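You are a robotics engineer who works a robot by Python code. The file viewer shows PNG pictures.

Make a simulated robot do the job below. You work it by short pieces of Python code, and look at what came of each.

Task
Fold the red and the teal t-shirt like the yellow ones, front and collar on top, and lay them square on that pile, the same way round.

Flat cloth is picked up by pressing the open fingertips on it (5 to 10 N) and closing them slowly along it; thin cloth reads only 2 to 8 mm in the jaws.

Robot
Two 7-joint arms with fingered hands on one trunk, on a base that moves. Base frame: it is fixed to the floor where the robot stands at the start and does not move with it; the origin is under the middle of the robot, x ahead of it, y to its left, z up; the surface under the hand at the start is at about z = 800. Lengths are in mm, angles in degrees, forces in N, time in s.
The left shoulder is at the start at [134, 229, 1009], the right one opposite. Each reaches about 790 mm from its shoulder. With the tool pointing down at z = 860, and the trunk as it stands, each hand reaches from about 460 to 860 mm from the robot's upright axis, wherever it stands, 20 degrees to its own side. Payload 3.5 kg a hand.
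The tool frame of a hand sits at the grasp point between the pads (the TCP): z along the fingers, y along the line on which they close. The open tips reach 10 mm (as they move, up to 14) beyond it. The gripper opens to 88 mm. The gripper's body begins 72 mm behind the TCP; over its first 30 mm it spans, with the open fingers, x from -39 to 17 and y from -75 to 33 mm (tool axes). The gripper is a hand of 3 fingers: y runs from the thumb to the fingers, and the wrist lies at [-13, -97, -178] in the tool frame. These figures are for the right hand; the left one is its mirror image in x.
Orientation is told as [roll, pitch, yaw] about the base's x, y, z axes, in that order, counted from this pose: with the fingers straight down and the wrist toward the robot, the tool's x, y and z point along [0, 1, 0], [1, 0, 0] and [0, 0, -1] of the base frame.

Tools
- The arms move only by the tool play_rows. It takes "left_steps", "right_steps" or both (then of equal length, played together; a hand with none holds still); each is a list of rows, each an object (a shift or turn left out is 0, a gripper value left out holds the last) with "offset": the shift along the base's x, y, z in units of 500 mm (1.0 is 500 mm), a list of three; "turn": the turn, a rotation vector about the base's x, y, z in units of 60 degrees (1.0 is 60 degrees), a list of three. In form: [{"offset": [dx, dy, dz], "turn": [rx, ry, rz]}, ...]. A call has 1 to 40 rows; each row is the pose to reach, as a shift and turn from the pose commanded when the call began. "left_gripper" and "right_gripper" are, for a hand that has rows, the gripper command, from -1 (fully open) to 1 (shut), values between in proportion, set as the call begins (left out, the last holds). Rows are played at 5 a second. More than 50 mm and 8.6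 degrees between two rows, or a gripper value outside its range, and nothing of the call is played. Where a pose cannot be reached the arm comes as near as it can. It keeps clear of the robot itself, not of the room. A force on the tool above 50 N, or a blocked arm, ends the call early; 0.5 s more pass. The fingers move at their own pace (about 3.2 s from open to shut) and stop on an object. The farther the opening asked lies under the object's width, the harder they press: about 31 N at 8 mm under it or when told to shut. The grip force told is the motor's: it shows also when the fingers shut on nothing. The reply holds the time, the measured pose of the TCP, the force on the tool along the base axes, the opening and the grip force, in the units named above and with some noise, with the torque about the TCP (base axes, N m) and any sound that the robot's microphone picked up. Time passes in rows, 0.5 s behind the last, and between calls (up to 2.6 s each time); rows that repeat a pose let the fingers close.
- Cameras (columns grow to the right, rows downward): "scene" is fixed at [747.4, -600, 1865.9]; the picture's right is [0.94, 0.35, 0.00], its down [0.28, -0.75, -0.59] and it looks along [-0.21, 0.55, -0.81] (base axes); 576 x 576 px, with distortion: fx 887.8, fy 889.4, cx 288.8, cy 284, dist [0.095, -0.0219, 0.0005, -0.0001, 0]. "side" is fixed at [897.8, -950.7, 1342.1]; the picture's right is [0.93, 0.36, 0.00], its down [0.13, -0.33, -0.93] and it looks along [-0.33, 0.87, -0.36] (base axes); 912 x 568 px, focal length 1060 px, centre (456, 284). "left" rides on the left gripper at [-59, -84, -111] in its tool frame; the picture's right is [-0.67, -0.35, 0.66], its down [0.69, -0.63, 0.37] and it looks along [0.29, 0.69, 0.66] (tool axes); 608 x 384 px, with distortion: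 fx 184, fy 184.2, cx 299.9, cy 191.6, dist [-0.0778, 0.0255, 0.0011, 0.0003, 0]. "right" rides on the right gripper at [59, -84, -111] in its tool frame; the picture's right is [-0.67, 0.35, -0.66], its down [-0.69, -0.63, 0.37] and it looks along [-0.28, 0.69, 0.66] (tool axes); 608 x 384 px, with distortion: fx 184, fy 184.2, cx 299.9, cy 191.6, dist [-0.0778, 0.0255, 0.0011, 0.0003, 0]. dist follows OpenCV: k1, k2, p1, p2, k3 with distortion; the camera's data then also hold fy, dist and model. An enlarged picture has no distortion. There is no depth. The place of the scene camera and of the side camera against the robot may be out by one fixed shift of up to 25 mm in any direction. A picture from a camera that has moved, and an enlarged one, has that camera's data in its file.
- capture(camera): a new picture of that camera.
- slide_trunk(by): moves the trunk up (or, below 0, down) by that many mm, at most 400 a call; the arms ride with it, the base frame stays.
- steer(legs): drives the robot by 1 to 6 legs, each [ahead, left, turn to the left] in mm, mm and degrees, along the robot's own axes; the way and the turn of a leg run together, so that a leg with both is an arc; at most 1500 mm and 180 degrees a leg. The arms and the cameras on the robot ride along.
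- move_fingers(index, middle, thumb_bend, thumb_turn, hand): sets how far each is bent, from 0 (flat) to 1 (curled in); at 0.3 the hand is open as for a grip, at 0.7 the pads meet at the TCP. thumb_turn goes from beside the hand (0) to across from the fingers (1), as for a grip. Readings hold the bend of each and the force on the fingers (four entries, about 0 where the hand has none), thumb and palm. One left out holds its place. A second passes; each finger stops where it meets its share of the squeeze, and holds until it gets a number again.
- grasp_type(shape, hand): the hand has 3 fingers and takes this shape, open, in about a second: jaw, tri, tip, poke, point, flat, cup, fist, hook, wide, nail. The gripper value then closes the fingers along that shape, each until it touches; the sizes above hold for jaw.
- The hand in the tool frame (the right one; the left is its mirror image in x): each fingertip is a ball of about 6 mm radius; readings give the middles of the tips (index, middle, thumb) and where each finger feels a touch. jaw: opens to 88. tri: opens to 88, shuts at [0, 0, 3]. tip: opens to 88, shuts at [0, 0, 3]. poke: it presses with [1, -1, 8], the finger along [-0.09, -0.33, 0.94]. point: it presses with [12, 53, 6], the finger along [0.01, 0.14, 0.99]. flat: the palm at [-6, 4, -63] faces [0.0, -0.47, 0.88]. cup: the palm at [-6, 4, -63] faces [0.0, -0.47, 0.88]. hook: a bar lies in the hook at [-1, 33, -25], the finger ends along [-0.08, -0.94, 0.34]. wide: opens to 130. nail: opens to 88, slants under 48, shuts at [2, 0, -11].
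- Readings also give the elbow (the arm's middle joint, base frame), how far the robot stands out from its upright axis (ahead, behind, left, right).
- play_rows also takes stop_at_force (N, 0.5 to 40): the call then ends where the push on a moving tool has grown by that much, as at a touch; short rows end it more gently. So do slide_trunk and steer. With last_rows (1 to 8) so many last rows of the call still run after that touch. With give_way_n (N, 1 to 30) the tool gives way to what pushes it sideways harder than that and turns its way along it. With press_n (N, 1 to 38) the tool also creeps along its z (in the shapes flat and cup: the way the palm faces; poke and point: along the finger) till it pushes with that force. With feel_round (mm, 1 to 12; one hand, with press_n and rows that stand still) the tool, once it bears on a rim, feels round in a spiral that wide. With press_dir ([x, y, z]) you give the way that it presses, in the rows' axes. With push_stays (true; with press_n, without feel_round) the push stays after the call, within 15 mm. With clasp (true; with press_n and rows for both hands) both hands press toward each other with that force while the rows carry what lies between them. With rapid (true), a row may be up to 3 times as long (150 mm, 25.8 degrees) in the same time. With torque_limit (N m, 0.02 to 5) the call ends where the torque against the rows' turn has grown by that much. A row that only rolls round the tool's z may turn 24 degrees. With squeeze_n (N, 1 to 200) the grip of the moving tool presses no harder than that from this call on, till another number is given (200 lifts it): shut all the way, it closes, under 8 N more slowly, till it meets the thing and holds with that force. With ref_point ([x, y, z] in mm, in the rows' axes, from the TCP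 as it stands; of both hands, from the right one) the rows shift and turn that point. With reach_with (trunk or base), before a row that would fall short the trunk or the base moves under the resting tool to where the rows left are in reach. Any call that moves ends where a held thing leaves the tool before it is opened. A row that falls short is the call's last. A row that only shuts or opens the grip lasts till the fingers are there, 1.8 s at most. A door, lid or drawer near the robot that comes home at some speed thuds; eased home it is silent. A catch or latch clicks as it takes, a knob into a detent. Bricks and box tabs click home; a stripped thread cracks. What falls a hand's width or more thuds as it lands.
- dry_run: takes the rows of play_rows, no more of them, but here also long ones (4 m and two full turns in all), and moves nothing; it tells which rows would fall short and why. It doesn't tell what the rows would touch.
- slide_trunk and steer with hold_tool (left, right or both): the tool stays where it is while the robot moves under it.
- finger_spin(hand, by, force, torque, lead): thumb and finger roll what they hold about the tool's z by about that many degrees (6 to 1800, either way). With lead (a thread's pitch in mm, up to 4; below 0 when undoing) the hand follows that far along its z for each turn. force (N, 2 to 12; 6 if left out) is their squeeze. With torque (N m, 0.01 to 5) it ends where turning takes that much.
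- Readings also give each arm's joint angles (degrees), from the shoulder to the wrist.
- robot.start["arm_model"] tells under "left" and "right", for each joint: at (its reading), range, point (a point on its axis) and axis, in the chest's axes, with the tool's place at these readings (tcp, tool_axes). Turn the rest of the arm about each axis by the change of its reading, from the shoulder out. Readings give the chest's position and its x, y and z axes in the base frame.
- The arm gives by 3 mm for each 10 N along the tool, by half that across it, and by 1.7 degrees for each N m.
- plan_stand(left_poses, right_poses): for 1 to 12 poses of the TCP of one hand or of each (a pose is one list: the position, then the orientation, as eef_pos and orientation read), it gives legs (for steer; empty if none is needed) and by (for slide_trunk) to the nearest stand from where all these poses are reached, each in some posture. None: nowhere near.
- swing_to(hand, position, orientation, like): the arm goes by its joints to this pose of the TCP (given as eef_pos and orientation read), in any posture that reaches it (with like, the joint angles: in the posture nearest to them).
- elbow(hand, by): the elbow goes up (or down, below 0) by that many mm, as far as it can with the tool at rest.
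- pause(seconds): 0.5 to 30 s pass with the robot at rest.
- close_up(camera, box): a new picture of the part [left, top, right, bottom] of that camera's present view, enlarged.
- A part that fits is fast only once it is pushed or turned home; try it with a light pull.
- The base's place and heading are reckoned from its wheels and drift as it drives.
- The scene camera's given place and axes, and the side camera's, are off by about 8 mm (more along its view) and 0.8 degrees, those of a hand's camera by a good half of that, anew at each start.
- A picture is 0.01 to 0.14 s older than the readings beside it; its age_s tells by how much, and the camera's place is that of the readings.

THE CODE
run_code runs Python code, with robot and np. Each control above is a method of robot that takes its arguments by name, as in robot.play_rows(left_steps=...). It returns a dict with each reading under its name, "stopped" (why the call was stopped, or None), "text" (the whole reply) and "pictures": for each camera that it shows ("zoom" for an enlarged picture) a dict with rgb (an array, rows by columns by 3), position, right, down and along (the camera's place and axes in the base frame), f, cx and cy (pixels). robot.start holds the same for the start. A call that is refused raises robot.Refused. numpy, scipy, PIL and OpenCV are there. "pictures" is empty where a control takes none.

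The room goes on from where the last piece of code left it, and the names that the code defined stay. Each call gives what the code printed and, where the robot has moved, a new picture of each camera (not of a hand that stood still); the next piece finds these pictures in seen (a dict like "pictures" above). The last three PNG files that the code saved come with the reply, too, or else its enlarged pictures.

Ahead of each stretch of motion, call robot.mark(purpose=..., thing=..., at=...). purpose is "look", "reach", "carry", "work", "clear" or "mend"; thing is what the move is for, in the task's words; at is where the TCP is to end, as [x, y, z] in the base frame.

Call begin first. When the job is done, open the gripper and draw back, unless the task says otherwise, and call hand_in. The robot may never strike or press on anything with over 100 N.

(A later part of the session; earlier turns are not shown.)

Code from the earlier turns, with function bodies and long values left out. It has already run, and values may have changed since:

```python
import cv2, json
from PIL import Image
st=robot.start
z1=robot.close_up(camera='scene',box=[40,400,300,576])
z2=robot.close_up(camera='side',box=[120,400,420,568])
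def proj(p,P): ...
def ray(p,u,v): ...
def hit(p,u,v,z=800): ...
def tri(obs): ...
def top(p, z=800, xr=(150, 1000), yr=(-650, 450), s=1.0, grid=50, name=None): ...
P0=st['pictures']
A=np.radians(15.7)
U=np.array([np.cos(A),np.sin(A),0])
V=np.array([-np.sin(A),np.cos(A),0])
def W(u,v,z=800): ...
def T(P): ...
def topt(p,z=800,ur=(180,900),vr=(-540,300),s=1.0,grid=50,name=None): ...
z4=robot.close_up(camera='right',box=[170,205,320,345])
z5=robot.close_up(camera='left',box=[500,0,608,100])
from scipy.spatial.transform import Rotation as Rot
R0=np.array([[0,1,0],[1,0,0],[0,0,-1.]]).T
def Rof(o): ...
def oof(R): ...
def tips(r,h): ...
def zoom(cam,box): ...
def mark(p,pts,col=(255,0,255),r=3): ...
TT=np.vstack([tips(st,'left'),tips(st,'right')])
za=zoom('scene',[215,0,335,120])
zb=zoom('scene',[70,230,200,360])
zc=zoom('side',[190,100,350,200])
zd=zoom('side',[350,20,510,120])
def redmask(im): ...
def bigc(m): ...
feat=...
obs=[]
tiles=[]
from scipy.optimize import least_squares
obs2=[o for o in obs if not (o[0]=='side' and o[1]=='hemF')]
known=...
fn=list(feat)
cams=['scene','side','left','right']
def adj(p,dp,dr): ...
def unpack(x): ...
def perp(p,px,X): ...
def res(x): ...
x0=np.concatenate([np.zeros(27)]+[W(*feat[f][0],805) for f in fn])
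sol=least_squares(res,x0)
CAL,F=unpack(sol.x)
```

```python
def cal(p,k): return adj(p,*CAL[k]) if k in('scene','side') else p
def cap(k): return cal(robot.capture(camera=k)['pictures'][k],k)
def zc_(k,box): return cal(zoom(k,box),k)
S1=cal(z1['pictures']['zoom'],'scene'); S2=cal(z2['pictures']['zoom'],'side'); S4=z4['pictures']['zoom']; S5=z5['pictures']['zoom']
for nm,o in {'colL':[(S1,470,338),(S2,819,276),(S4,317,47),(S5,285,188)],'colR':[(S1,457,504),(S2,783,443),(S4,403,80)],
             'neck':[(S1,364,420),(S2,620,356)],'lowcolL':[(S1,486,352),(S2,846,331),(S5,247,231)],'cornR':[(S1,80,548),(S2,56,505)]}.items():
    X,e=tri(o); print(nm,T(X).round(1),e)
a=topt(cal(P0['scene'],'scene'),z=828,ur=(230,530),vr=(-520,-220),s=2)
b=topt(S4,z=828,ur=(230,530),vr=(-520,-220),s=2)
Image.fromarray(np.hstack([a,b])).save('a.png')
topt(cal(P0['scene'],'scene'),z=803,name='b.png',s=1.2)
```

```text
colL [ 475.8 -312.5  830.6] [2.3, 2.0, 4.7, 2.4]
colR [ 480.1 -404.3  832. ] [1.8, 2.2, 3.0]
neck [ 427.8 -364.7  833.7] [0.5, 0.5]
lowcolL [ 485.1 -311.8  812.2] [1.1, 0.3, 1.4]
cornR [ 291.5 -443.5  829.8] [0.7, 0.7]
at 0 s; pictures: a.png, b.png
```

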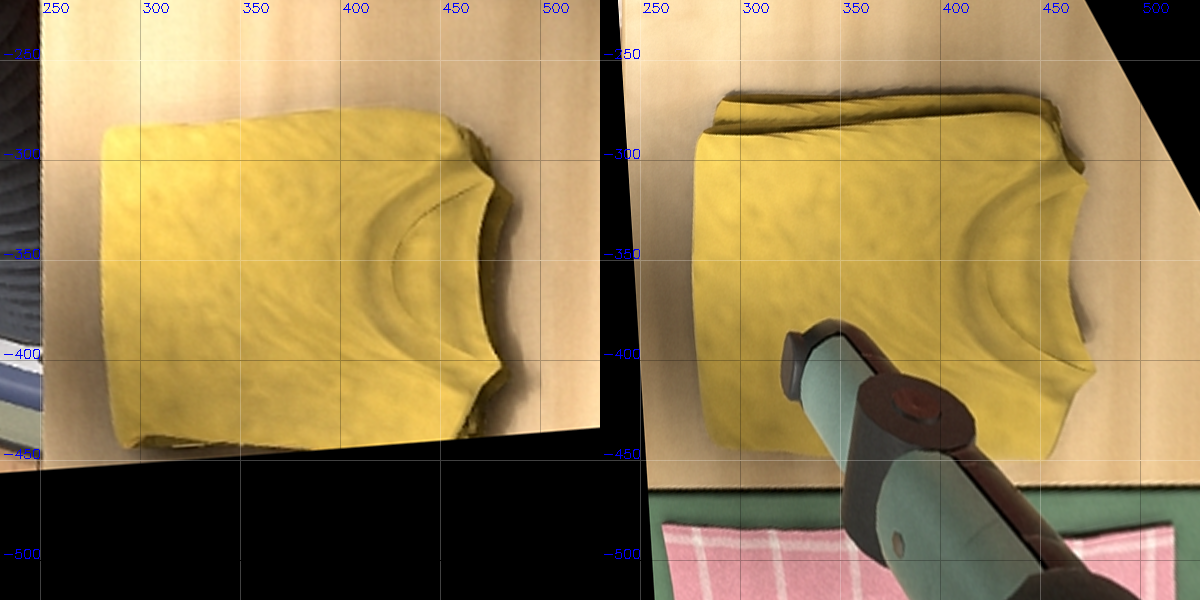

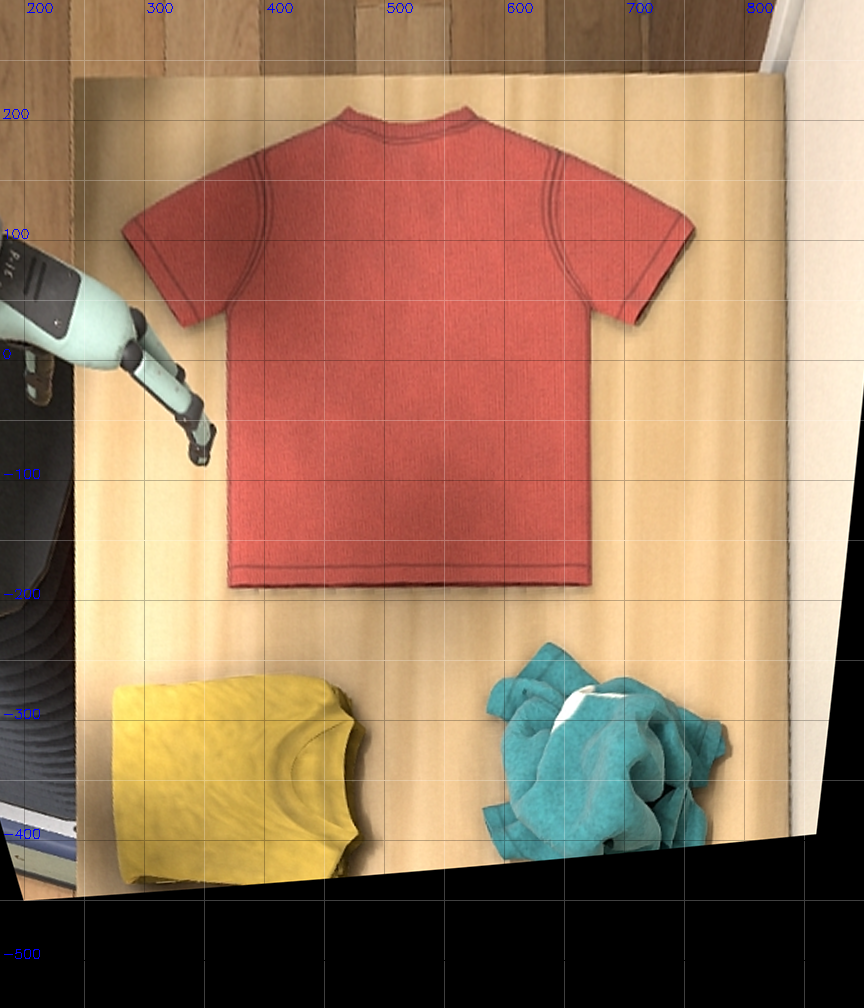

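```python
AM=st['arm_model']
def rotm(a,t):
    K=np.array([[0,-a[2],a[1]],[a[2],0,-a[0]],[-a[1],a[0],0]]); return np.eye(3)+np.sin(t)*K+(1-np.cos(t))*K@K
def fk(h,q,cp,cR,full=False):
    m=AM[h]; R=cR.copy(); t=np.array(cp,float); ax=[];pt=[]
    for i in range(7):
        a=np.array(m['axis'][i]); a=a/np.linalg.norm(a); p=np.array(m['point'][i])
        ax.append(R@a); pt.append(R@p+t)
        Ri=rotm(a,np.radians(q[i]-m['at'][i])); t=t+R@(p-Ri@p); R=R@Ri
    P=R@np.array(m['tcp'])+t; Rt=R@np.array(m['tool_axes']).T
    return (P,Rt,np.array(ax),np.array(pt)) if full else (P,Rt)
def ik(h,P,Rt,q0,cp,cR,it=60):
    q=np.array(q0,float); lo,hi=np.array(AM[h]['range']).T
    for _ in range(it):
        p,R,ax,pt=fk(h,q,cp,cR,True)
        e=np.concatenate([P-p,200*Rot.from_matrix(Rt@R.T).as_rotvec()])
        if np.linalg.norm(e)<0.5: break
        J=np.vstack([np.cross(ax,p-pt).T,200*ax.T])
        ec=e*min(1,80/np.linalg.norm(e))
        w=np.ones(7)
        for _2 in range(2):
            Jw=J*w; dq=w*(Jw.T@np.linalg.solve(Jw@Jw.T+100*np.eye(6),ec))
            bad=((q>=hi-2.01)&(dq>0))|((q<=lo+2.01)&(dq<0))
            if not bad.any(): break
            w[bad]=0
        q=np.clip(q+np.degrees(dq),lo+2,hi-2)
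    return q,np.linalg.norm(e)
cp0=np.array(st['chest position']); cR0=np.array(st['chest axes']).T
for h in('left','right'):
    P,Rt,ax,pt=fk(h,st[h+'_joint angles'],cp0,cR0,True); print(P.round(1),oof(Rt).round(1)); print(pt.round())
for dz in (0,100,200,300):
  print('trunk',dz)
  for pitch in (-35,0,30):
    s=''
    for x in range(250,951,50):
        q,e=ik('left',np.array([x,130,805.]),Rof([0,pitch,0]),st['left_joint angles'],cp0+[0,0,dz],cR0,100)
        s+=' %d:%s'%(x,'ok' if e<1 else '--')
    print('  pitch',pitch,s)
```

```text
[ 404.8  246.7 1110.3] [-0.1 -0.2  0.1]
[[ 113.  173.  979.]
 [ 134.  229. 1009.]
 [ 154.  311. 1043.]
 [ 213.  489. 1143.]
 [ 252.  426. 1204.]
 [ 307.  260. 1288.]
 [ 341.  260. 1244.]]
[ 414.4 -143.5 1105.3] [ 0.2 -0.1 -0.1]
[[ 113. -173.  979.]
 [ 136. -230. 1008.]
 [ 180. -294. 1053.]
 [ 294. -423. 1178.]
 [ 313. -343. 1227.]
 [ 317. -157. 1283.]
 [ 350. -156. 1239.]]
trunk 0
  pitch -35  250:-- 300:-- 350:-- 400:-- 450:-- 500:-- 550:ok 600:ok 650:ok 700:ok 750:ok 800:ok 850:ok 900:-- 950:--
  pitch 0  250:-- 300:-- 350:-- 400:-- 450:-- 500:ok 550:ok 600:ok 650:ok 700:ok 750:ok 800:ok 850:-- 900:-- 950:--
  pitch 30  250:-- 300:-- 350:-- 400:ok 450:ok 500:ok 550:ok 600:ok 650:ok 700:ok 750:-- 800:-- 850:-- 900:-- 950:--
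trunk 100
  pitch -35  250:-- 300:-- 350:-- 400:-- 450:-- 500:-- 550:ok 600:ok 650:ok 700:ok 750:ok 800:ok 850:ok 900:-- 950:--
  pitch 0  250:-- 300:-- 350:-- 400:-- 450:ok 500:ok 550:ok 600:ok 650:ok 700:ok 750:ok 800:ok 850:-- 900:-- 950:--
  pitch 30  250:-- 300:-- 350:ok 400:ok 450:ok 500:ok 550:ok 600:ok 650:ok 700:ok 750:-- 800:-- 850:-- 900:-- 950:--
trunk 200
  pitch -35  250:-- 300:-- 350:-- 400:ok 450:-- 500:-- 550:ok 600:ok 650:ok 700:ok 750:ok 800:ok 850:-- 900:-- 950:--
  pitch 0  250:-- 300:-- 350:-- 400:ok 450:ok 500:ok 550:ok 600:ok 650:ok 700:ok 750:ok 800:-- 850:-- 900:-- 950:--
  pitch 30  250:-- 300:ok 350:ok 400:ok 450:ok 500:ok 550:ok 600:ok 650:ok 700:-- 750:-- 800:-- 850:-- 900:-- 950:--
trunk 300
  pitch -35  250:-- 300:ok 350:ok 400:-- 450:-- 500:-- 550:ok 600:ok 650:ok 700:ok 750:ok 800:-- 850:-- 900:-- 950:--
  pitch 0  250:-- 300:-- 350:-- 400:ok 450:ok 500:ok 550:ok 600:ok 650:ok 700:ok 750:-- 800:-- 850:-- 900:-- 950:--
  pitch 30  250:-- 300:ok 350:ok 400:ok 450:ok 500:ok 550:ok 600:ok 650:-- 700:-- 750:-- 800:-- 850:-- 900:-- 950:--
at 0 s; pictures: none, as the robot has not moved
```

```python
def dry(h,poses,r=None):
    r=r or st
    p0=np.array(r[h+'_eef_pos']); Rr=Rof(r[h+'_orientation'])
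    rows=[{'offset':((np.array(P)-p0)/500).tolist(),'turn':(Rot.from_matrix(R@Rr.T).as_rotvec(degrees=True)/60).tolist()} for P,R in poses]
    return robot.dry_run(**{h+'_steps':rows})
def RT(yaw=0,pitch=0,roll=0):
    # yaw about z against the table's u; pitch>0: finger ends swing back toward the thumb side
    return Rot.from_euler('z',np.degrees(A)+yaw,degrees=True).as_matrix()@Rot.from_euler('y',pitch,degrees=True).as_matrix()@Rot.from_euler('x',roll,degrees=True).as_matrix()@R0
for h,uv in [('left',(740,100)),('left',(300,100)),('left',(400,150)),('right',(665,-170)),('right',(375,-170))]:
    print(h,uv,dry(h,[(W(*uv,900),RT()),(W(*uv,805),RT())])['text'])
L=[list(W(u,100,805))+list(oof(RT())) for u in (745,295)]
Rr=[list(W(u,-170,805))+list(oof(RT())) for u in (665,375)]
print(robot.plan_stand(left_poses=L,right_poses=Rr))
```

```text
left (740, 100) every row is in reach
left fingertips at the last pose, as now bent (base frame): [[733.0, 304.0, 805.0], [730.0, 318.0, 804.0], [636.0, 282.0, 806.0]]
left (300, 100) left hand would fall short: row 1, 2 (row 1: joint 4, 5 at its end (1 is at the shoulder); short by 162.0 mm and 10.0 degrees; the last pose is in reach with the trunk moved by 200.0 mm; with reach_with the robot looks for a place from which the rows are in reach)
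left fingertips at the last pose, as now bent (base frame): [[309.0, 185.0, 805.0], [306.0, 199.0, 804.0], [212.0, 163.0, 806.0]]
left (400, 150) left hand would fall short: row 1, 2 (row 1: joint 4 at its end (1 is at the shoulder); short by 94.0 mm and 6.0 degrees; the last pose is in reach with the trunk moved by 150.0 mm; with reach_with the robot looks for a place from which the rows are in reach)
left fingertips at the last pose, as now bent (base frame): [[392.0, 261.0, 805.0], [389.0, 274.0, 804.0], [295.0, 239.0, 806.0]]
right (665, -170) every row is in reach
right fingertips at the last pose, as now bent (base frame): [[731.0, 34.0, 804.0], [736.0, 21.0, 803.0], [637.0, 2.0, 805.0]]
right (375, -170) right hand would fall short: row 2 (row 2: joint 4, 5 at its end (1 is at the shoulder); short by 91.0 mm and 0.0 degrees; the last pose is in reach with the trunk moved by 50.0 mm; with reach_with the robot looks for a place from which the rows are in reach)
right fingertips at the last pose, as now bent (base frame): [[452.0, -45.0, 804.0], [456.0, -58.0, 803.0], [358.0, -76.0, 805.0]]
{'stopped': None, 'text': 'legs: [[-75.0, 150.0, 0.0]]\nby: 0.0', 'legs': [[-75.0, 150.0, 0.0]], 'by': 0.0, 'pictures': {}}
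at 0 s; pictures: scene, side
```

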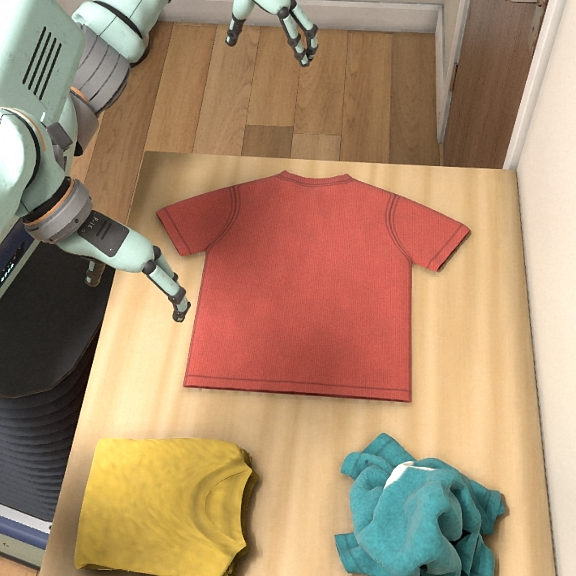

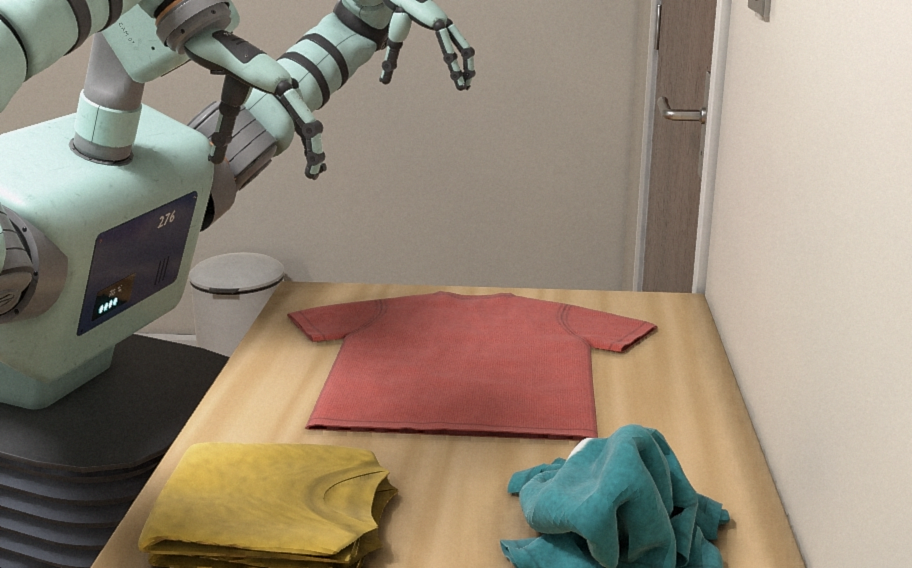

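```python
import time
def RB(yaw=0,pitch=0,roll=0):
    return Rot.from_euler('ZYX',[yaw,pitch,roll],degrees=True).as_matrix()@R0
def track(h,P,R,q0,cp,cR,n=6):
    p0,Rr=fk(h,q0,cp,cR); rv=Rot.from_matrix(R@Rr.T).as_rotvec(); q=q0
    for t in np.linspace(0,1,n+1)[1:]:
        q,e=ik(h,p0+(P-p0)*t,Rot.from_rotvec(rv*t).as_matrix()@Rr,q,cp,cR,20 if t<1 else 60)
    return q,e
t0=time.time()
for dz in (120,):
  for y in (-350,-150,50,200):
    for x in (350,450,550,650,750,850):
        s=''
        for yaw in range(-120,151,30):
            q,e=track('right',np.array([x,y,810.]),RB(yaw),st['right_joint angles'],cp0+[0,0,dz],cR0)
            s+=' %4d'%yaw if e<1 else '    .'
        print(dz,y,x,s)
print(time.time()-t0)
```

```text
120 -350 350  -120    .    .    .    .   30    .   90    .    .
120 -350 450  -120  -90  -60    .    0   30   60   90    .    .
120 -350 550  -120  -90  -60  -30    0    .    .   90  120    .
120 -350 650  -120  -90  -60  -30    0    .   60   90    .    .
120 -350 750     .    .  -60  -30    0    .    .    .    .    .
120 -350 850     .    .    .    .    .    .    .    .    .    .
120 -150 350  -120  -90  -60    .    .    .    .    .    .    .
120 -150 450  -120  -90  -60  -30    .    .   60   90    .    .
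120 -150 550  -120  -90  -60  -30    0   30    .   90  120  150
120 -150 650  -120  -90  -60  -30    0   30   60   90  120    .
120 -150 750     .    .  -60  -30    0    .    .    .    .    .
120 -150 850     .    .    .    .    .    .    .    .    .    .
120 50 350  -120  -90  -60  -30    0    .    .   90  120  150
120 50 450  -120  -90  -60  -30    0   30   60    .  120  150
120 50 550     .  -90  -60  -30    0   30   60   90  120  150
120 50 650     .    .    .  -30    0   30    .   90    .    .
120 50 750     .    .    .    .    .    .    .    .    .    .
120 50 850     .    .    .    .    .    .    .    .    .    .
120 200 350     .    .    .  -30    0   30   60   90  120  150
120 200 450     .    .    .  -30    0   30   60    .  120  150
120 200 550     .    .    .  -30    0   30   60    .    .    .
120 200 650     .    .    .    .    .   30    .    .    .    .
120 200 750     .    .    .    .    .    .    .    .    .    .
120 200 850     .    .    .    .    .    .    .    .    .    .
3.4086544513702393
at 0 s; pictures: none, as the robot has not moved
```

```python
def PP(u,v,z,yaw=0,pitch=0,roll=0): return [float(a) for a in list(W(u,v,z))+list(oof(RT(yaw,pitch,roll)))]
farL=[PP(735,80,805),PP(605,80,930,0,-15),PP(475,80,815,0,-30)]
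farR=[PP(660,-172,805),PP(605,-172,860,0,-15),PP(549,-172,815,0,-30)]
nearL=[PP(305,80,805),PP(436,80,930,0,15),PP(568,80,820,0,30)]
nearR=[PP(382,-172,805),PP(436,-172,860,0,15),PP(492,-172,815,0,30)]
for nm,(l,r) in {'far':(farL,farR),'near':(nearL,nearR),'both':(farL+nearL,farR+nearR)}.items():
    try: print(nm,robot.plan_stand(left_poses=l,right_poses=r))
    except Exception as e: print(nm,e)
```

```text
far {'stopped': None, 'text': 'legs: [[0.0, 150.0, 0.0]]\nby: 0.0', 'legs': [[0.0, 150.0, 0.0]], 'by': 0.0, 'pictures': {}}
near {'stopped': None, 'text': 'legs: [[0.0, 150.0, 0.0]]\nby: 100.0', 'legs': [[0.0, 150.0, 0.0]], 'by': 100.0, 'pictures': {}}
both {'stopped': None, 'text': 'legs: [[0.0, 150.0, 0.0]]\nby: 100.0', 'legs': [[0.0, 150.0, 0.0]], 'by': 100.0, 'pictures': {}}
at 0 s; pictures: scene, side
```

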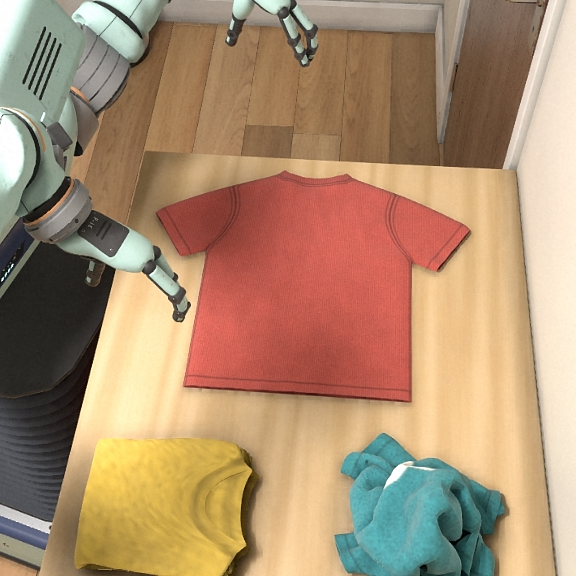

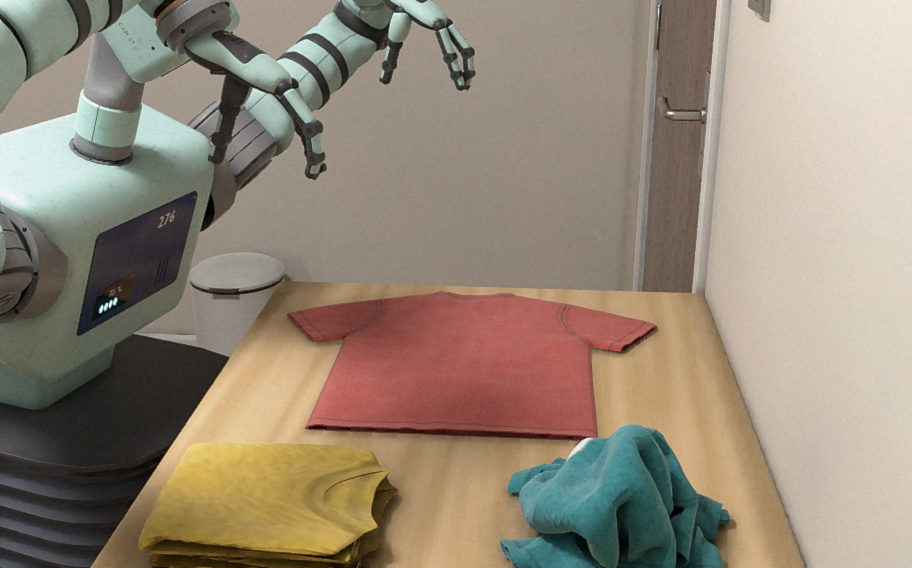

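```python
def ik2(h,P,Rt,q0,cp,cR,margin=4,wq=0.02):
    lo,hi=np.array(AM[h]['range']).T; lo=lo+margin; hi=hi-margin
    q0=np.clip(q0,lo+1e-3,hi-1e-3)
    def f(q):
        p,R=fk(h,q,cp,cR); return np.concatenate([p-P,200*Rot.from_matrix(R@Rt.T).as_rotvec(),wq*(q-q0)])
    def jac(q):
        p,R,ax,pt=fk(h,q,cp,cR,True); return np.vstack([np.cross(ax,p-pt).T*np.pi/180,200*ax.T*np.pi/180,wq*np.eye(7)])
    s=least_squares(f,q0,jac,bounds=(lo,hi),max_nfev=40)
    return s.x,np.linalg.norm(s.fun[:6])
def chest(u,v,hd,dz):
    Rz=Rot.from_euler('z',np.degrees(A)+hd,degrees=True).as_matrix()
    return W(u,v,0)+Rz@(cp0+[0,0,dz]),Rz@cR0
def follow(h,poses,q,cp,cR,n=3):
    es=[]
    for P,R in poses:
        p0,Rr=fk(h,q,cp,cR); rv=Rot.from_matrix(R@Rr.T).as_rotvec()
        for t in np.linspace(0,1,n+1)[1:]:
            q,e=ik2(h,p0+(P-p0)*t,Rot.from_rotvec(rv*t).as_matrix()@Rr,q,cp,cR)
        es.append(int(e))
    return es,q
def toPR(l): return [(np.array(p[:3]),Rof(p[3:])) for p in l]
for hd,u0,v0 in [(-15.7,0,0),(0,0,-40),(0,-50,-40),(0,-90,-40)]:
    for dz in (60,130,200):
        cp,cR=chest(u0,v0,hd,dz)
        print(hd,u0,v0,dz,follow('left',toPR(farL+nearL),np.array(st['left_joint angles']),cp,cR)[0],follow('right',toPR(farR+nearR),np.array(st['right_joint angles']),cp,cR)[0])
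```

```text
-15.7 0 0 60 [0, 0, 42, 92, 108, 14] [0, 0, 47, 8, 0, 0]
-15.7 0 0 130 [0, 0, 1, 62, 71, 0] [0, 6, 59, 24, 0, 0]
-15.7 0 0 200 [0, 0, 0, 16, 26, 0] [0, 17, 69, 35, 0, 0]
0 0 -40 60 [0, 0, 8, 77, 94, 13] [0, 1, 55, 49, 0, 0]
0 0 -40 130 [0, 0, 0, 50, 54, 0] [0, 18, 68, 30, 0, 0]
0 0 -40 200 [0, 0, 0, 3, 13, 0] [0, 30, 79, 41, 0, 0]
0 -50 -40 60 [0, 0, 0, 55, 78, 0] [0, 0, 51, 17, 0, 0]
0 -50 -40 130 [0, 0, 0, 29, 42, 0] [0, 8, 63, 24, 0, 0]
0 -50 -40 200 [5, 0, 0, 0, 0, 0] [0, 19, 73, 36, 0, 0]
0 -90 -40 60 [9, 0, 0, 32, 60, 0] [0, 0, 46, 0, 0, 0]
0 -90 -40 130 [19, 0, 0, 6, 27, 0] [0, 0, 57, 16, 0, 0]
0 -90 -40 200 [36, 0, 0, 0, 0, 0] [0, 9, 65, 29, 0, 0]
at 0 s; pictures: none, as the robot has not moved
```

```python
def dense(h,poses,r=None,n=3):
    r=r or st
    p0=np.array(r[h+'_eef_pos']); Rr=Rof(r[h+'_orientation']); out=[]
    for P,R in poses:
        rv=Rot.from_matrix(R@Rr.T).as_rotvec()
        for t in np.linspace(0,1,n+1)[1:]: out.append((p0+(P-p0)*t,Rot.from_rotvec(rv*t).as_matrix()@Rr))
        p0,Rr=P,R
    return out
print(dry('right',dense('right',toPR(farR+nearR)))['text'])
print(dry('left',dense('left',toPR(farL)))['text'])
cp,cR=chest(-50,-40,0,180)
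for h,l in (('left',farL+nearL),('right',farR+nearR)):
    q=np.array(st[h+'_joint angles'])
    for pr in toPR(l):
        es,q=follow(h,[pr],q,cp,cR); print(h,T(pr[0]).round(),es,q.round(),T(fk(h,q,cp,cR,True)[3][3]).round())
```

```text
right hand would fall short: row 8, 9, 10, 11, 12 (row 8: joint 5 at its end (1 is at the shoulder); short by 18.0 mm and 4.0 degrees; another posture of the arm reaches the last pose; with reach_with the robot looks for a place from which the rows are in reach)
right fingertips at the last pose, as now bent (base frame): [[558.0, -17.0, 790.0], [562.0, -30.0, 789.0], [477.0, -45.0, 840.0]]
left hand would fall short: row 7, 8, 9 (row 7: joint 4 at its end (1 is at the shoulder); short by 4.0 mm and 0.0 degrees; the last pose is in reach with the trunk moved by 100.0 mm; with reach_with the robot looks for a place from which the rows are in reach)
left fingertips at the last pose, as now bent (base frame): [[477.0, 212.0, 839.0], [475.0, 226.0, 839.0], [393.0, 194.0, 791.0]]
left [735.  80. 805.] [0] [ 93.  16. -80.  16.  83. -43.  42.] [ 373.  154. 1075.]
left [605.  80. 930.] [0] [ 88.  55. -74. 105.  51. -82. 108.] [ 344.  349. 1124.]
left [475.  80. 815.] [0] [  63.   50.  -84.  120.   11. -102.  135.] [ 283.  365. 1010.]
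left [305.  80. 805.] [0] [ -7.  -6. -27. 140.   3. -95.  40.] [-53. 157. 883.]
left [436.  80. 930.] [14] [  44.  -19.    3.  124.   43. -160.   64.] [187.  76. 905.]
left [568.  80. 820.] [0] [  64.    1.    6.   68.   44. -128.   57.] [300. 151. 956.]
right [ 660. -172.  805.] [0] [  85.   40.  -78.   68. -152.   59. -130.] [ 361. -366. 1077.]
right [ 605. -172.  860.] [16] [ 128.   33. -143.   96. -160.   48.  -55.] [ 380. -286. 1262.]
right [ 549. -172.  815.] [70] [ 125.   20. -143.   99. -160.   73.  -53.] [ 384. -223. 1228.]
right [ 382. -172.  805.] [33] [ 130.   24. -143.  127. -160.   67.  -43.] [ 378. -237. 1261.]
right [ 436. -172.  860.] [0] [ 137.   41. -143.  121. -138.   40.  -64.] [ 359. -316. 1311.]
right [ 492. -172.  815.] [0] [ 121.   41. -133.   92.  -89.   40. -122.] [ 380. -328. 1237.]
at 0 s; pictures: scene, side
```

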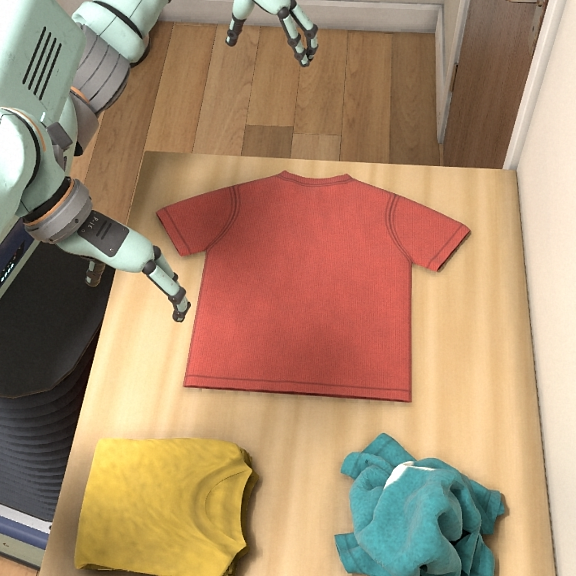

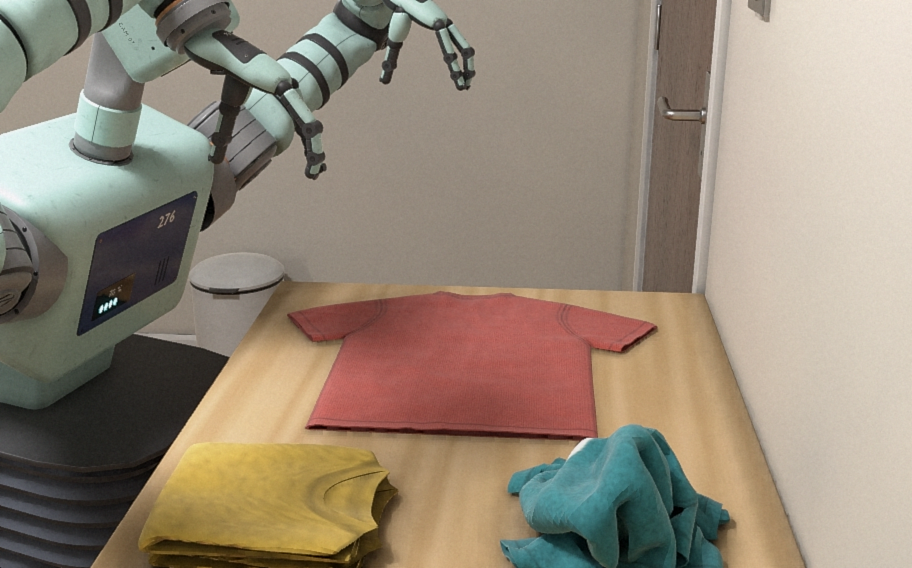

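```python
rng=np.random.default_rng(0)
def allik(h,P,R,cp,cR,n=40):
    lo,hi=np.array(AM[h]['range']).T; out=[]
    for i in range(n):
        q0=rng.uniform(lo+10,hi-10); q0[0]=rng.uniform(20,150); q0[1]=rng.uniform(0,100); q0[2]=rng.uniform(-110,0); q0[3]=rng.uniform(50,130)
        q,e=ik2(h,P,R,q0,cp,cR,wq=0.01)
        if e<1: out.append((q,fk(h,q,cp,cR,True)[3][3]))
    return sorted(out,key=lambda a:(np.sign(a[0][5]),a[1][2]))
cp,cR=chest(-50,-40,0,180)
for pr in toPR(farR+nearR[:1]+nearR[2:]):
    print(T(pr[0]).round())
    s=allik('right',*pr,cp,cR)
    for q,e in s[::max(1,len(s)//9)]: print('   ',q.round(),T(e).round())
```

```text
[ 660. -172.  805.]
    [ 60.   5.   1.  67.  20. -81.  38.] [ 287. -254.  941.]
    [ 67.  27. -37.  67.  44. -76.  63.] [ 321. -340.  987.]
    [ 79.  38. -66.  68.  56. -65.  77.] [ 351. -366. 1051.]
    [ 82.  39. -72.  68.  58. -62.  79.] [ 356. -367. 1064.]
    [ 85.  40. -77.  68.  60. -59.  81.] [ 361. -366. 1077.]
    [ 91.  41. -88.  68.  63. -54.  85.] [ 370. -361. 1101.]
    [ 111.   34. -129.   68.   71.  -32.  100.] [ 390. -306. 1177.]
    [ 60.   1.   7.  67. 150.  80. 168.] [ 284. -237.  940.]
    [  78.   37.  -64.   68. -160.   65. -139.] [ 349. -366. 1047.]
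    [  93.   41.  -91.   68. -144.   53. -122.] [ 372. -359. 1107.]
    [ 105.   38. -115.   68. -132.   40. -106.] [ 385. -332. 1154.]
    [ 115.   30. -139.   68. -120.   25.  -88.] [ 391. -284. 1191.]
[ 605. -172.  860.]
    [ 44.   7.  -8.  98.  16. -83.  45.] [ 220. -282.  892.]
    [ 46. -19.  18.  99.   2. -75.  13.] [ 197. -160.  908.]
    [ 47.  20. -20.  99.  23. -85.  60.] [ 242. -338.  912.]
    [ 50.  28. -28.  99.  27. -85.  69.] [ 257. -368.  932.]
    [ 65.  45. -53. 100.  36. -81.  93.] [ 304. -422. 1015.]
    [ 70.  48. -61. 100.  37. -79.  99.] [ 315. -427. 1039.]
    [ 82.  52. -78. 100.  39. -75. 110.] [ 337. -428. 1090.]
    [  99.   52. -101.  100.   40.  -68.  124.] [ 360. -407. 1154.]
    [ 44.  -2.   0.  98. 145.  81. 168.] [ 209. -241.  889.]
    [ 46. -19.  18.  99. 140.  75. 151.] [ 197. -160.  908.]
    [  52.   31.  -31.   99.  160.   84. -156.] [ 264. -380.  943.]
    [  52.   31.  -31.   99.  160.   84. -156.] [ 264. -380.  943.]
    [  52.   31.  -31.   99.  160.   85. -156.] [ 264. -380.  943.]
[ 549. -172.  815.]
    [ 23.  -3.  -8. 106.  -9. -50.  32.] [ 104. -252.  858.]
    [ 26.  11. -18. 107.  -9. -57.  52.] [ 126. -314.  862.]
    [ 29.  20. -26. 107.  -8. -62.  66.] [ 148. -354.  874.]
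    [ 34.  29. -35. 107.  -6. -68.  80.] [ 177. -390.  896.]
    [ 47.  42. -54. 108.   1. -78. 103.] [ 234. -433.  951.]
    [ 55.  47. -64. 108.   4. -81. 114.] [ 263. -441.  983.]
    [ 22. -15.   2. 106. 151.  45. 168.] [  94. -192.  869.]
    [  49.   44.  -57.  108.  137.   79. -118.] [ 244. -436.  961.]
    [  51.   45.  -59.  108.  137.   80. -116.] [ 249. -438.  968.]
[ 382. -172.  805.]
    [  17.   16.  -26.  131.   26. -110.   68.] [  79. -344.  862.]
    [  44.   49.  -57.  133.   44. -110.  114.] [ 218. -464.  965.]
    [  52.   53.  -66.  133.   45. -108.  121.] [ 245. -469.  994.]
    [  56.   54.  -70.  133.   46. -107.  124.] [ 257. -470. 1007.]
    [  63.   56.  -78.  133.   47. -105.  129.] [ 278. -468. 1032.]
    [  75.   57.  -91.  133.   47. -102.  138.] [ 308. -457. 1070.]
    [ 83.  56. -99. 133.  47. -99. 143.] [ 326. -446. 1095.]
    [ 13.   6. -21. 131. 133. 106. 168.] [  53. -297.  856.]
    [  31.   38.  -42.  132.  145.  112. -157.] [ 159. -433.  912.]
    [  62.   56.  -77.  133.  160.  106. -118.] [ 275. -468. 1028.]
    [  62.   56.  -77.  133.  160.  106. -118.] [ 275. -468. 1028.]
    [  62.   56.  -77.  133.  160.  106. -118.] [ 276. -468. 1028.]
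[ 492. -172.  815.]
    [  53.   22.  -21.   92.   79. -136.   86.] [ 269. -337.  932.]
    [  60.   35.  -38.   92.   86. -120.   90.] [ 296. -386.  978.]
    [  72.   46.  -59.   93.   91. -101.   90.] [ 325. -414. 1043.]
    [ 79.  49. -69.  93.  93. -92.  90.] [ 338. -417. 1075.]
    [ 84.  50. -77.  93.  95. -86.  89.] [ 345. -416. 1095.]
    [ 54. -19.  24.  92. 101. 136. 120.] [ 226. -154.  926.]
    [  91.   51.  -87.   93. -127.   78. -136.] [ 355. -410. 1124.]
    [ 102.   50. -102.   93. -116.   66. -129.] [ 366. -394. 1164.]
    [ 109.   48. -113.   93. -108.   57. -126.] [ 373. -377. 1192.]
    [ 117.   44. -125.   93.  -97.   47. -123.] [ 378. -349. 1221.]
    [ 122.   40. -134.   92.  -87.   39. -122.] [ 381. -325. 1240.]
at 0 s; pictures: none, as the robot has not moved
```

```python
def show(r,keys=('eef_pos','orientation','ft_force','gripper_width','gripper_force','joint angles')):
    global last
    last=r
    print('stopped:',r.get('stopped'),'clock',r.get('clock'),'base',r.get('robot x, y, heading'))
    for h in('left','right'):
        print(h,'uvz',T(r[h+'_eef_pos']).round(1).tolist(),*[f"{k}={r.get(h+'_'+k)}" for k in keys[1:]])
robot.mark(purpose='reach',thing='red t-shirt',at=W(735,80,805).tolist())
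r=robot.steer(legs=[[-54,-40,15.4]]); show(r)
r=robot.slide_trunk(by=150); show(r); print(r['text'])
```

```text
stopped: None clock 1.4 base [-46.2, -47.8, 14.9]
left uvz [354.1, 212.2, 1106.6] orientation=[-0.1, 0.2, 15.2] ft_force=[-1.5, -0.5, 0.3] gripper_width=87.6 gripper_force=0.0 joint angles=[151.6, 98.3, -72.8, 123.4, 151.9, -124.3, 103.7]
right uvz [361.2, -178.3, 1101.2] orientation=[0.1, 0.3, 15.1] ft_force=[0.0, -0.5, 1.0] gripper_width=87.6 gripper_force=0.1 joint angles=[144.6, 77.2, -63.4, 121.3, -121.0, 128.4, -147.3]
stopped: None clock 3.8 base [-46.2, -47.8, 14.9]
left uvz [354.3, 211.7, 1256.3] orientation=[-0.1, 0.0, 15.1] ft_force=[-0.2, -0.1, 0.5] gripper_width=87.6 gripper_force=0.0 joint angles=[118.1, 90.8, -62.7, 118.0, 136.7, -113.6, 94.0]
right uvz [361.3, -178.7, 1249.8] orientation=[0.0, 0.1, 15.2] ft_force=[0.0, -1.0, 0.1] gripper_width=87.6 gripper_force=0.1 joint angles=[128.5, 73.6, -73.0, 116.0, -118.6, 111.0, -144.0]
clock: 3.8
left_eef_pos: [283.8, 299.7, 1256.3]
left_orientation: [-0.1, 0.0, 15.1]
left_ft_force: [-0.2, -0.1, 0.5]
left_wrist_torque: [-0.08, -0.23, 0.02]
left_gripper_width: 87.6
left_gripper_force: 0.0
left_shape: jaw
left_bend: [0.3, 0.3, 0.3, 0.97]
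left_finger forces: [0.0, 0.1, 0.0, 0.0, 0.1, 0.0]
left_fingertips: [[-4.5, 49.0, 1.4], [9.1, 50.5, 2.7], [-0.3, -49.6, 1.1]]
left_joint angles: [118.1, 90.8, -62.7, 118.0, 136.7, -113.6, 94.0]
left_elbow: [-3.0, 465.0, 1311.9]
right_eef_pos: [396.2, -74.3, 1249.8]
right_orientation: [0.0, 0.1, 15.2]
right_ft_force: [0.0, -1.0, 0.1]
right_wrist_torque: [0.1, -0.24, -0.02]
right_gripper_width: 87.6
right_gripper_force: 0.1
right_shape: jaw
right_bend: [0.3, 0.3, 0.3, 0.97]
right_finger forces: [0.1, 0.0, 0.0, 0.1, 0.0, 0.1]
right_fingertips: [[5.4, 48.5, 2.0], [-8.8, 50.2, 3.0], [0.1, -50.4, 0.4]]
right_joint angles: [128.5, 73.6, -73.0, 116.0, -118.6, 111.0, -144.0]
right_elbow: [287.0, -390.0, 1353.0]
trunk travel left (down, up): [-236.0, 219.0]
robot x, y, heading: [-46.2, -47.8, 14.9]
stands out: [480.0, 250.0, 550.0, 480.0]
chest position: [-36.4, -43.0, 1159.3]
chest axes: [[0.9569, 0.2597, -0.1301], [-0.262, 0.9651, -0.0005], [0.1254, 0.0345, 0.9915]]
at 4 s; pictures: scene, right, left, side
```

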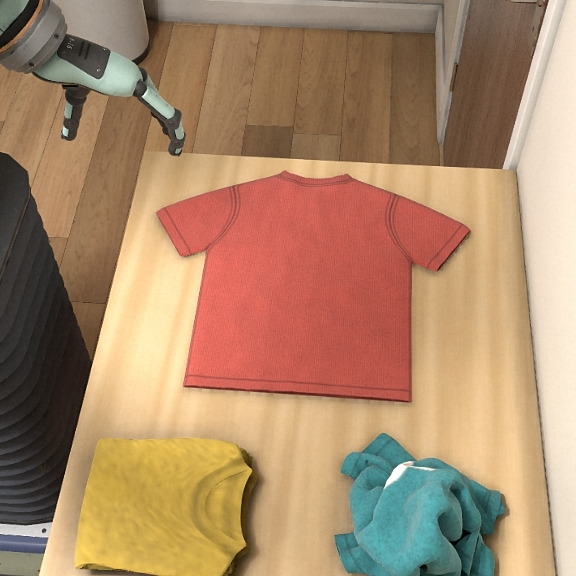

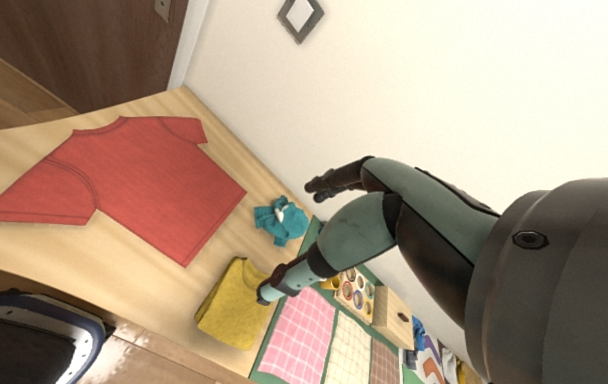

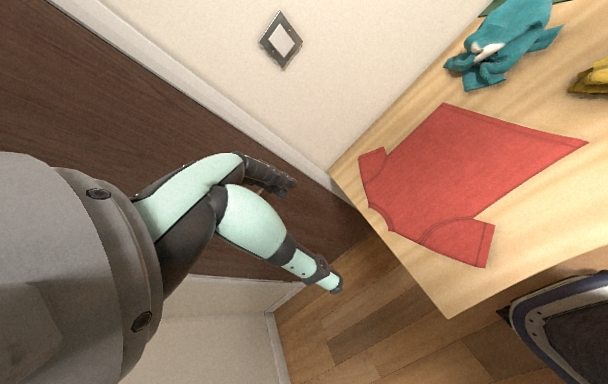

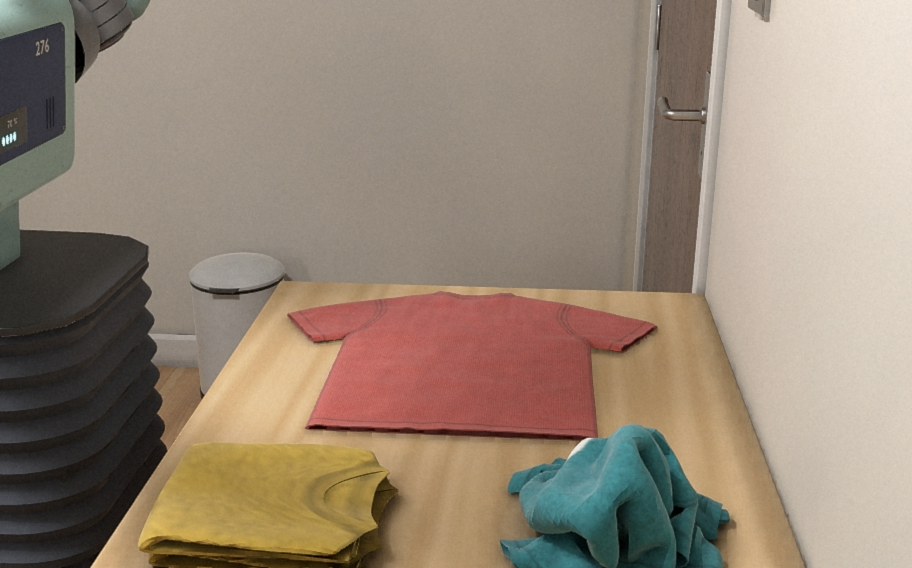

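```python
def chestof(r): return np.array(r['chest position']),np.array(r['chest axes']).T
cp,cR=chestof(last)
print(dry('left',dense('left',toPR(farL+nearL),last),last)['text'])
qg=np.array([80,39,-70,68,58,-62,79.])
for h,l in (('left',farL+nearL),('right',farR+nearR)):
    for pr in toPR(l):
        q,e=ik2(h,*pr,qg,cp,cR); print(h,T(pr[0]).round(),round(e),q.round(),T(fk(h,q,cp,cR,True)[3][3]).round())
FP=np.array([F[f] for f in fn])
def draw_pts(im,pts,ur,vr,s,col=(0,0,255)):
    for u,v in pts: cv2.drawMarker(im,(int(round((u-ur[0])*s)),int(round((vr[1]-v)*s))),col,cv2.MARKER_CROSS,9,1)
    return im
ims=[draw_pts(topt(seen[k],z=805,ur=(230,850),vr=(-260,260),s=1.2),[T(p)[:2] for p in FP],(230,850),(-260,260),1.2) for k in('left','right')]
Image.fromarray(np.hstack(ims)).save('a.png')
```

```text
left hand would fall short: row 3, 4 (row 3: the arm is stretched; short by 81.0 mm and 0.0 degrees; another posture of the arm reaches the last pose; with reach_with the robot looks for a place from which the rows are in reach)
left fingertips at the last pose, as now bent (base frame): [[564.0, 236.0, 796.0], [560.0, 250.0, 795.0], [480.0, 218.0, 847.0]]
left [735.  80. 805.] 60 [ 80.  11. -74.  11.  74. -34.  39.] [ 295.  153. 1073.]
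left [605.  80. 930.] 0 [ 77.  42. -70.  84.  51. -72.  93.] [ 287.  316. 1109.]
left [475.  80. 815.] 0 [ 47.  42. -70. 107.   7. -85. 117.] [203. 355. 984.]
left [305.  80. 805.] 0 [  48.   48.  -75.  132.   49. -111.  128.] [ 199.  379. 1003.]
left [436.  80. 930.] 0 [ 86.  54. -78. 108.  93. -90. 103.] [ 275.  353. 1171.]
left [568.  80. 820.] 0 [ 81.  11. -52.  17.  87. -86.  45.] [ 301.  159. 1088.]
right [ 660. -172.  805.] 1 [ 79.  11. -63.  13.  71. -44.  36.] [ 293. -229. 1072.]
right [ 605. -172.  860.] 0 [ 70.  40. -71.  78.  41. -62.  91.] [ 270. -385. 1072.]
right [ 549. -172.  815.] 0 [ 54.  41. -69.  91.   6. -68. 112.] [ 222. -412. 1005.]
right [ 382. -172.  805.] 0 [ 57.  52. -76. 120.  49. -91. 115.] [ 214. -456. 1047.]
right [ 436. -172.  860.] 0 [ 78.  53. -81. 105.  82. -81.  99.] [ 261. -431. 1132.]
right [ 492. -172.  815.] 0 [ 74.  37. -72.  68.  98. -87.  72.] [ 282. -364. 1083.]
at 4 s; pictures: scene, side, a.png
```

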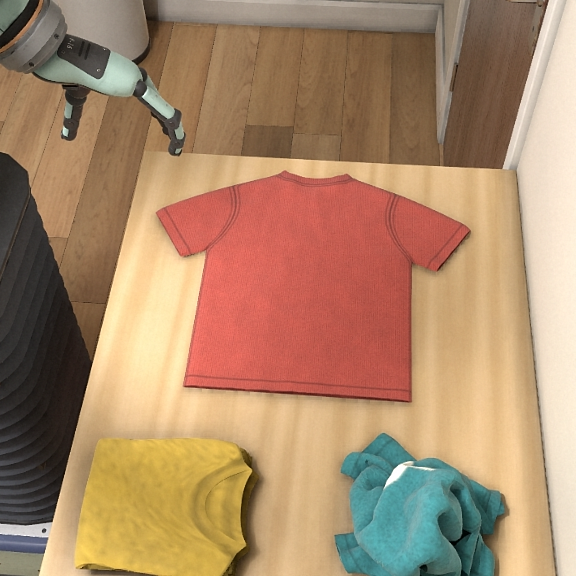

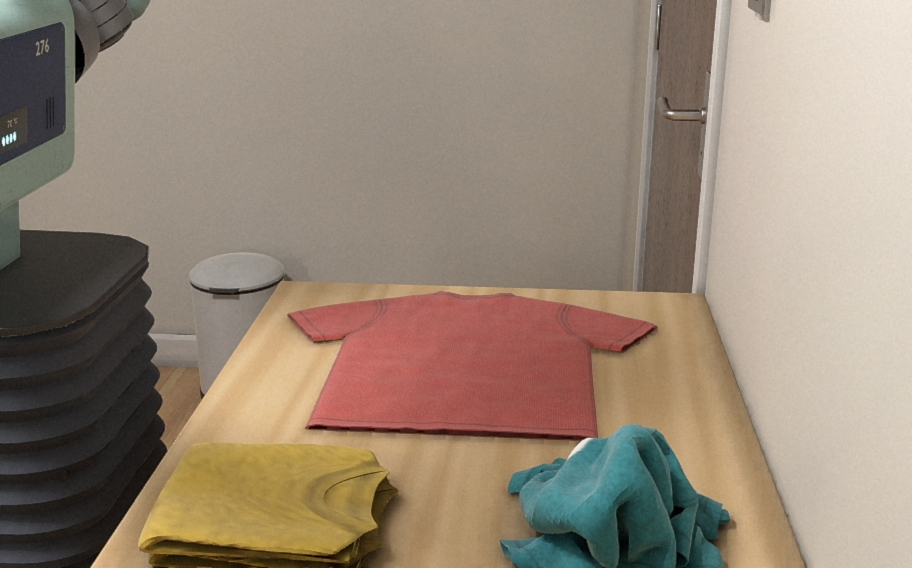

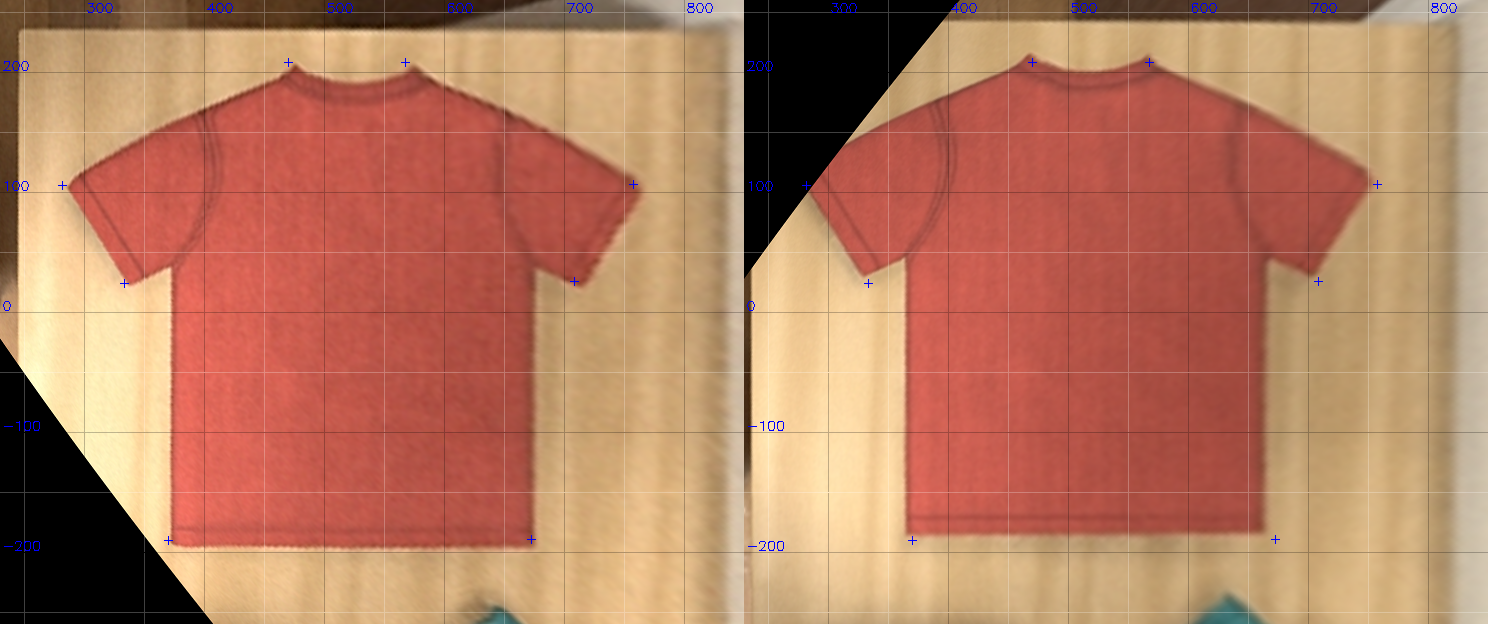

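```python
from scipy.spatial.transform import Slerp
from scipy.interpolate import PchipInterpolator
def cur(h): return np.array(last[h+'_eef_pos'],float),Rof(last[h+'_orientation'])
def torows(h,poses):
    p0,Rr=cur(h)
    return [{'offset':((np.array(P)-p0)/500).tolist(),'turn':(Rot.from_matrix(R@Rr.T).as_rotvec(degrees=True)/60).tolist()} for P,R in poses]
def plan(ways,step=40,ang=7.5,n=None,ease=True):
    # ways: {hand:[(P,R),...]} with the same number of waypoints; smooth path from the present pose
    ws={h:[cur(h)]+list(w) for h,w in ways.items()}
    m=len(next(iter(ws.values())))
    seg=np.array([max(max(np.linalg.norm(w[i+1][0]-w[i][0])/step,Rot.from_matrix(w[i+1][1]@w[i][1].T).magnitude()*57.3/ang) for w in ws.values())+1e-3 for i in range(m-1)])
    tk=np.concatenate([[0],np.cumsum(seg)])
    N=n or max(1,int(np.ceil(tk[-1])))
    while True:
        s=np.arange(1,N+1)/N
        if ease and N>3: s=0.6*s+0.4*(1-np.cos(np.pi*s))/2
        t=np.clip(s*tk[-1],0,tk[-1]); out={}; ok=True
        for h,w in ws.items():
            Pp=PchipInterpolator(tk,np.array([a[0] for a in w]))(t)
            Rs=Slerp(tk,Rot.from_matrix([a[1] for a in w]))(t).as_matrix()
            out[h]=list(zip(Pp,Rs)); al=[w[0]]+out[h]
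            for a,b in zip(al,al[1:]):
                if np.linalg.norm(a[0]-b[0])>49 or Rot.from_matrix(b[1]@a[1].T).magnitude()*57.3>8.4: ok=False
        if ok: return out
        N+=1
def G(w): return float(np.clip(1-w/44,-1,1))
def play(pl,grip=None,hold=0,quiet=False,**kw):
    a={h+'_steps':torows(h,list(p)+[p[-1]]*hold) for h,p in pl.items()}
    for h,w in (grip or {}).items(): a[h+'_gripper']=G(w)
    r=robot.play_rows(**a,**kw); show(r)
    for l in r['text'].split('\n'):
        if ':' not in l[:32] and not l.startswith('at '): print('  >',l)
    return r
def check(pl):
    t=robot.dry_run(**{h+'_steps':torows(h,p) for h,p in pl.items()})['text']
    print('dry:',' | '.join(l for l in t.split('\n') if 'fingertips' not in l)); return 'every row is in reach' in t
def Q(u,v,z,yaw=0,pitch=0,roll=0): return (W(u,v,z),RT(yaw,pitch,roll))
robot.mark(purpose='reach',thing='red t-shirt, near sleeve and hem corner',at=W(388,-172,810).tolist())
P,R=Q(400,-180,980)
r=robot.swing_to(hand='right',position=P.tolist(),orientation=oof(R).tolist(),like=[80,65,-75,118,80,-95,110]); show(r)
pl=plan({'left':[Q(325,120,950,8),Q(308,96,832,10)],'right':[Q(390,-174,890),Q(388,-172,832)]})
if check(pl): r=play(pl,{'left':32,'right':30}); print(r['left_fingertips'],r['right_fingertips'],r['left_elbow'],r['right_elbow'],r['chest position'])
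```

```text
stopped: None clock 8.2 base [-46.1, -47.8, 14.9]
left uvz [352.8, 211.8, 1257.5] orientation=[-0.1, -0.1, 15.1] ft_force=[-0.1, -0.6, -0.3] gripper_width=87.6 gripper_force=0.1 joint angles=[118.4, 91.0, -62.6, 118.0, 137.1, -113.8, 94.1]
right uvz [400.1, -179.9, 980.0] orientation=[-0.2, 0.1, 15.5] ft_force=[0.3, -0.8, 1.0] gripper_width=87.9 gripper_force=0.0 joint angles=[77.1, 63.1, -64.2, 129.8, 84.3, -103.8, 116.1]
dry: left hand would fall short: row 7, 8 (row 7: joint 4, 6 at its end (1 is at the shoulder); short by 23.0 mm and 1.0 degrees; another posture of the arm reaches the last pose; with reach_with the robot looks for a place from which the rows are in reach)
at 8 s; pictures: scene, right, side
```

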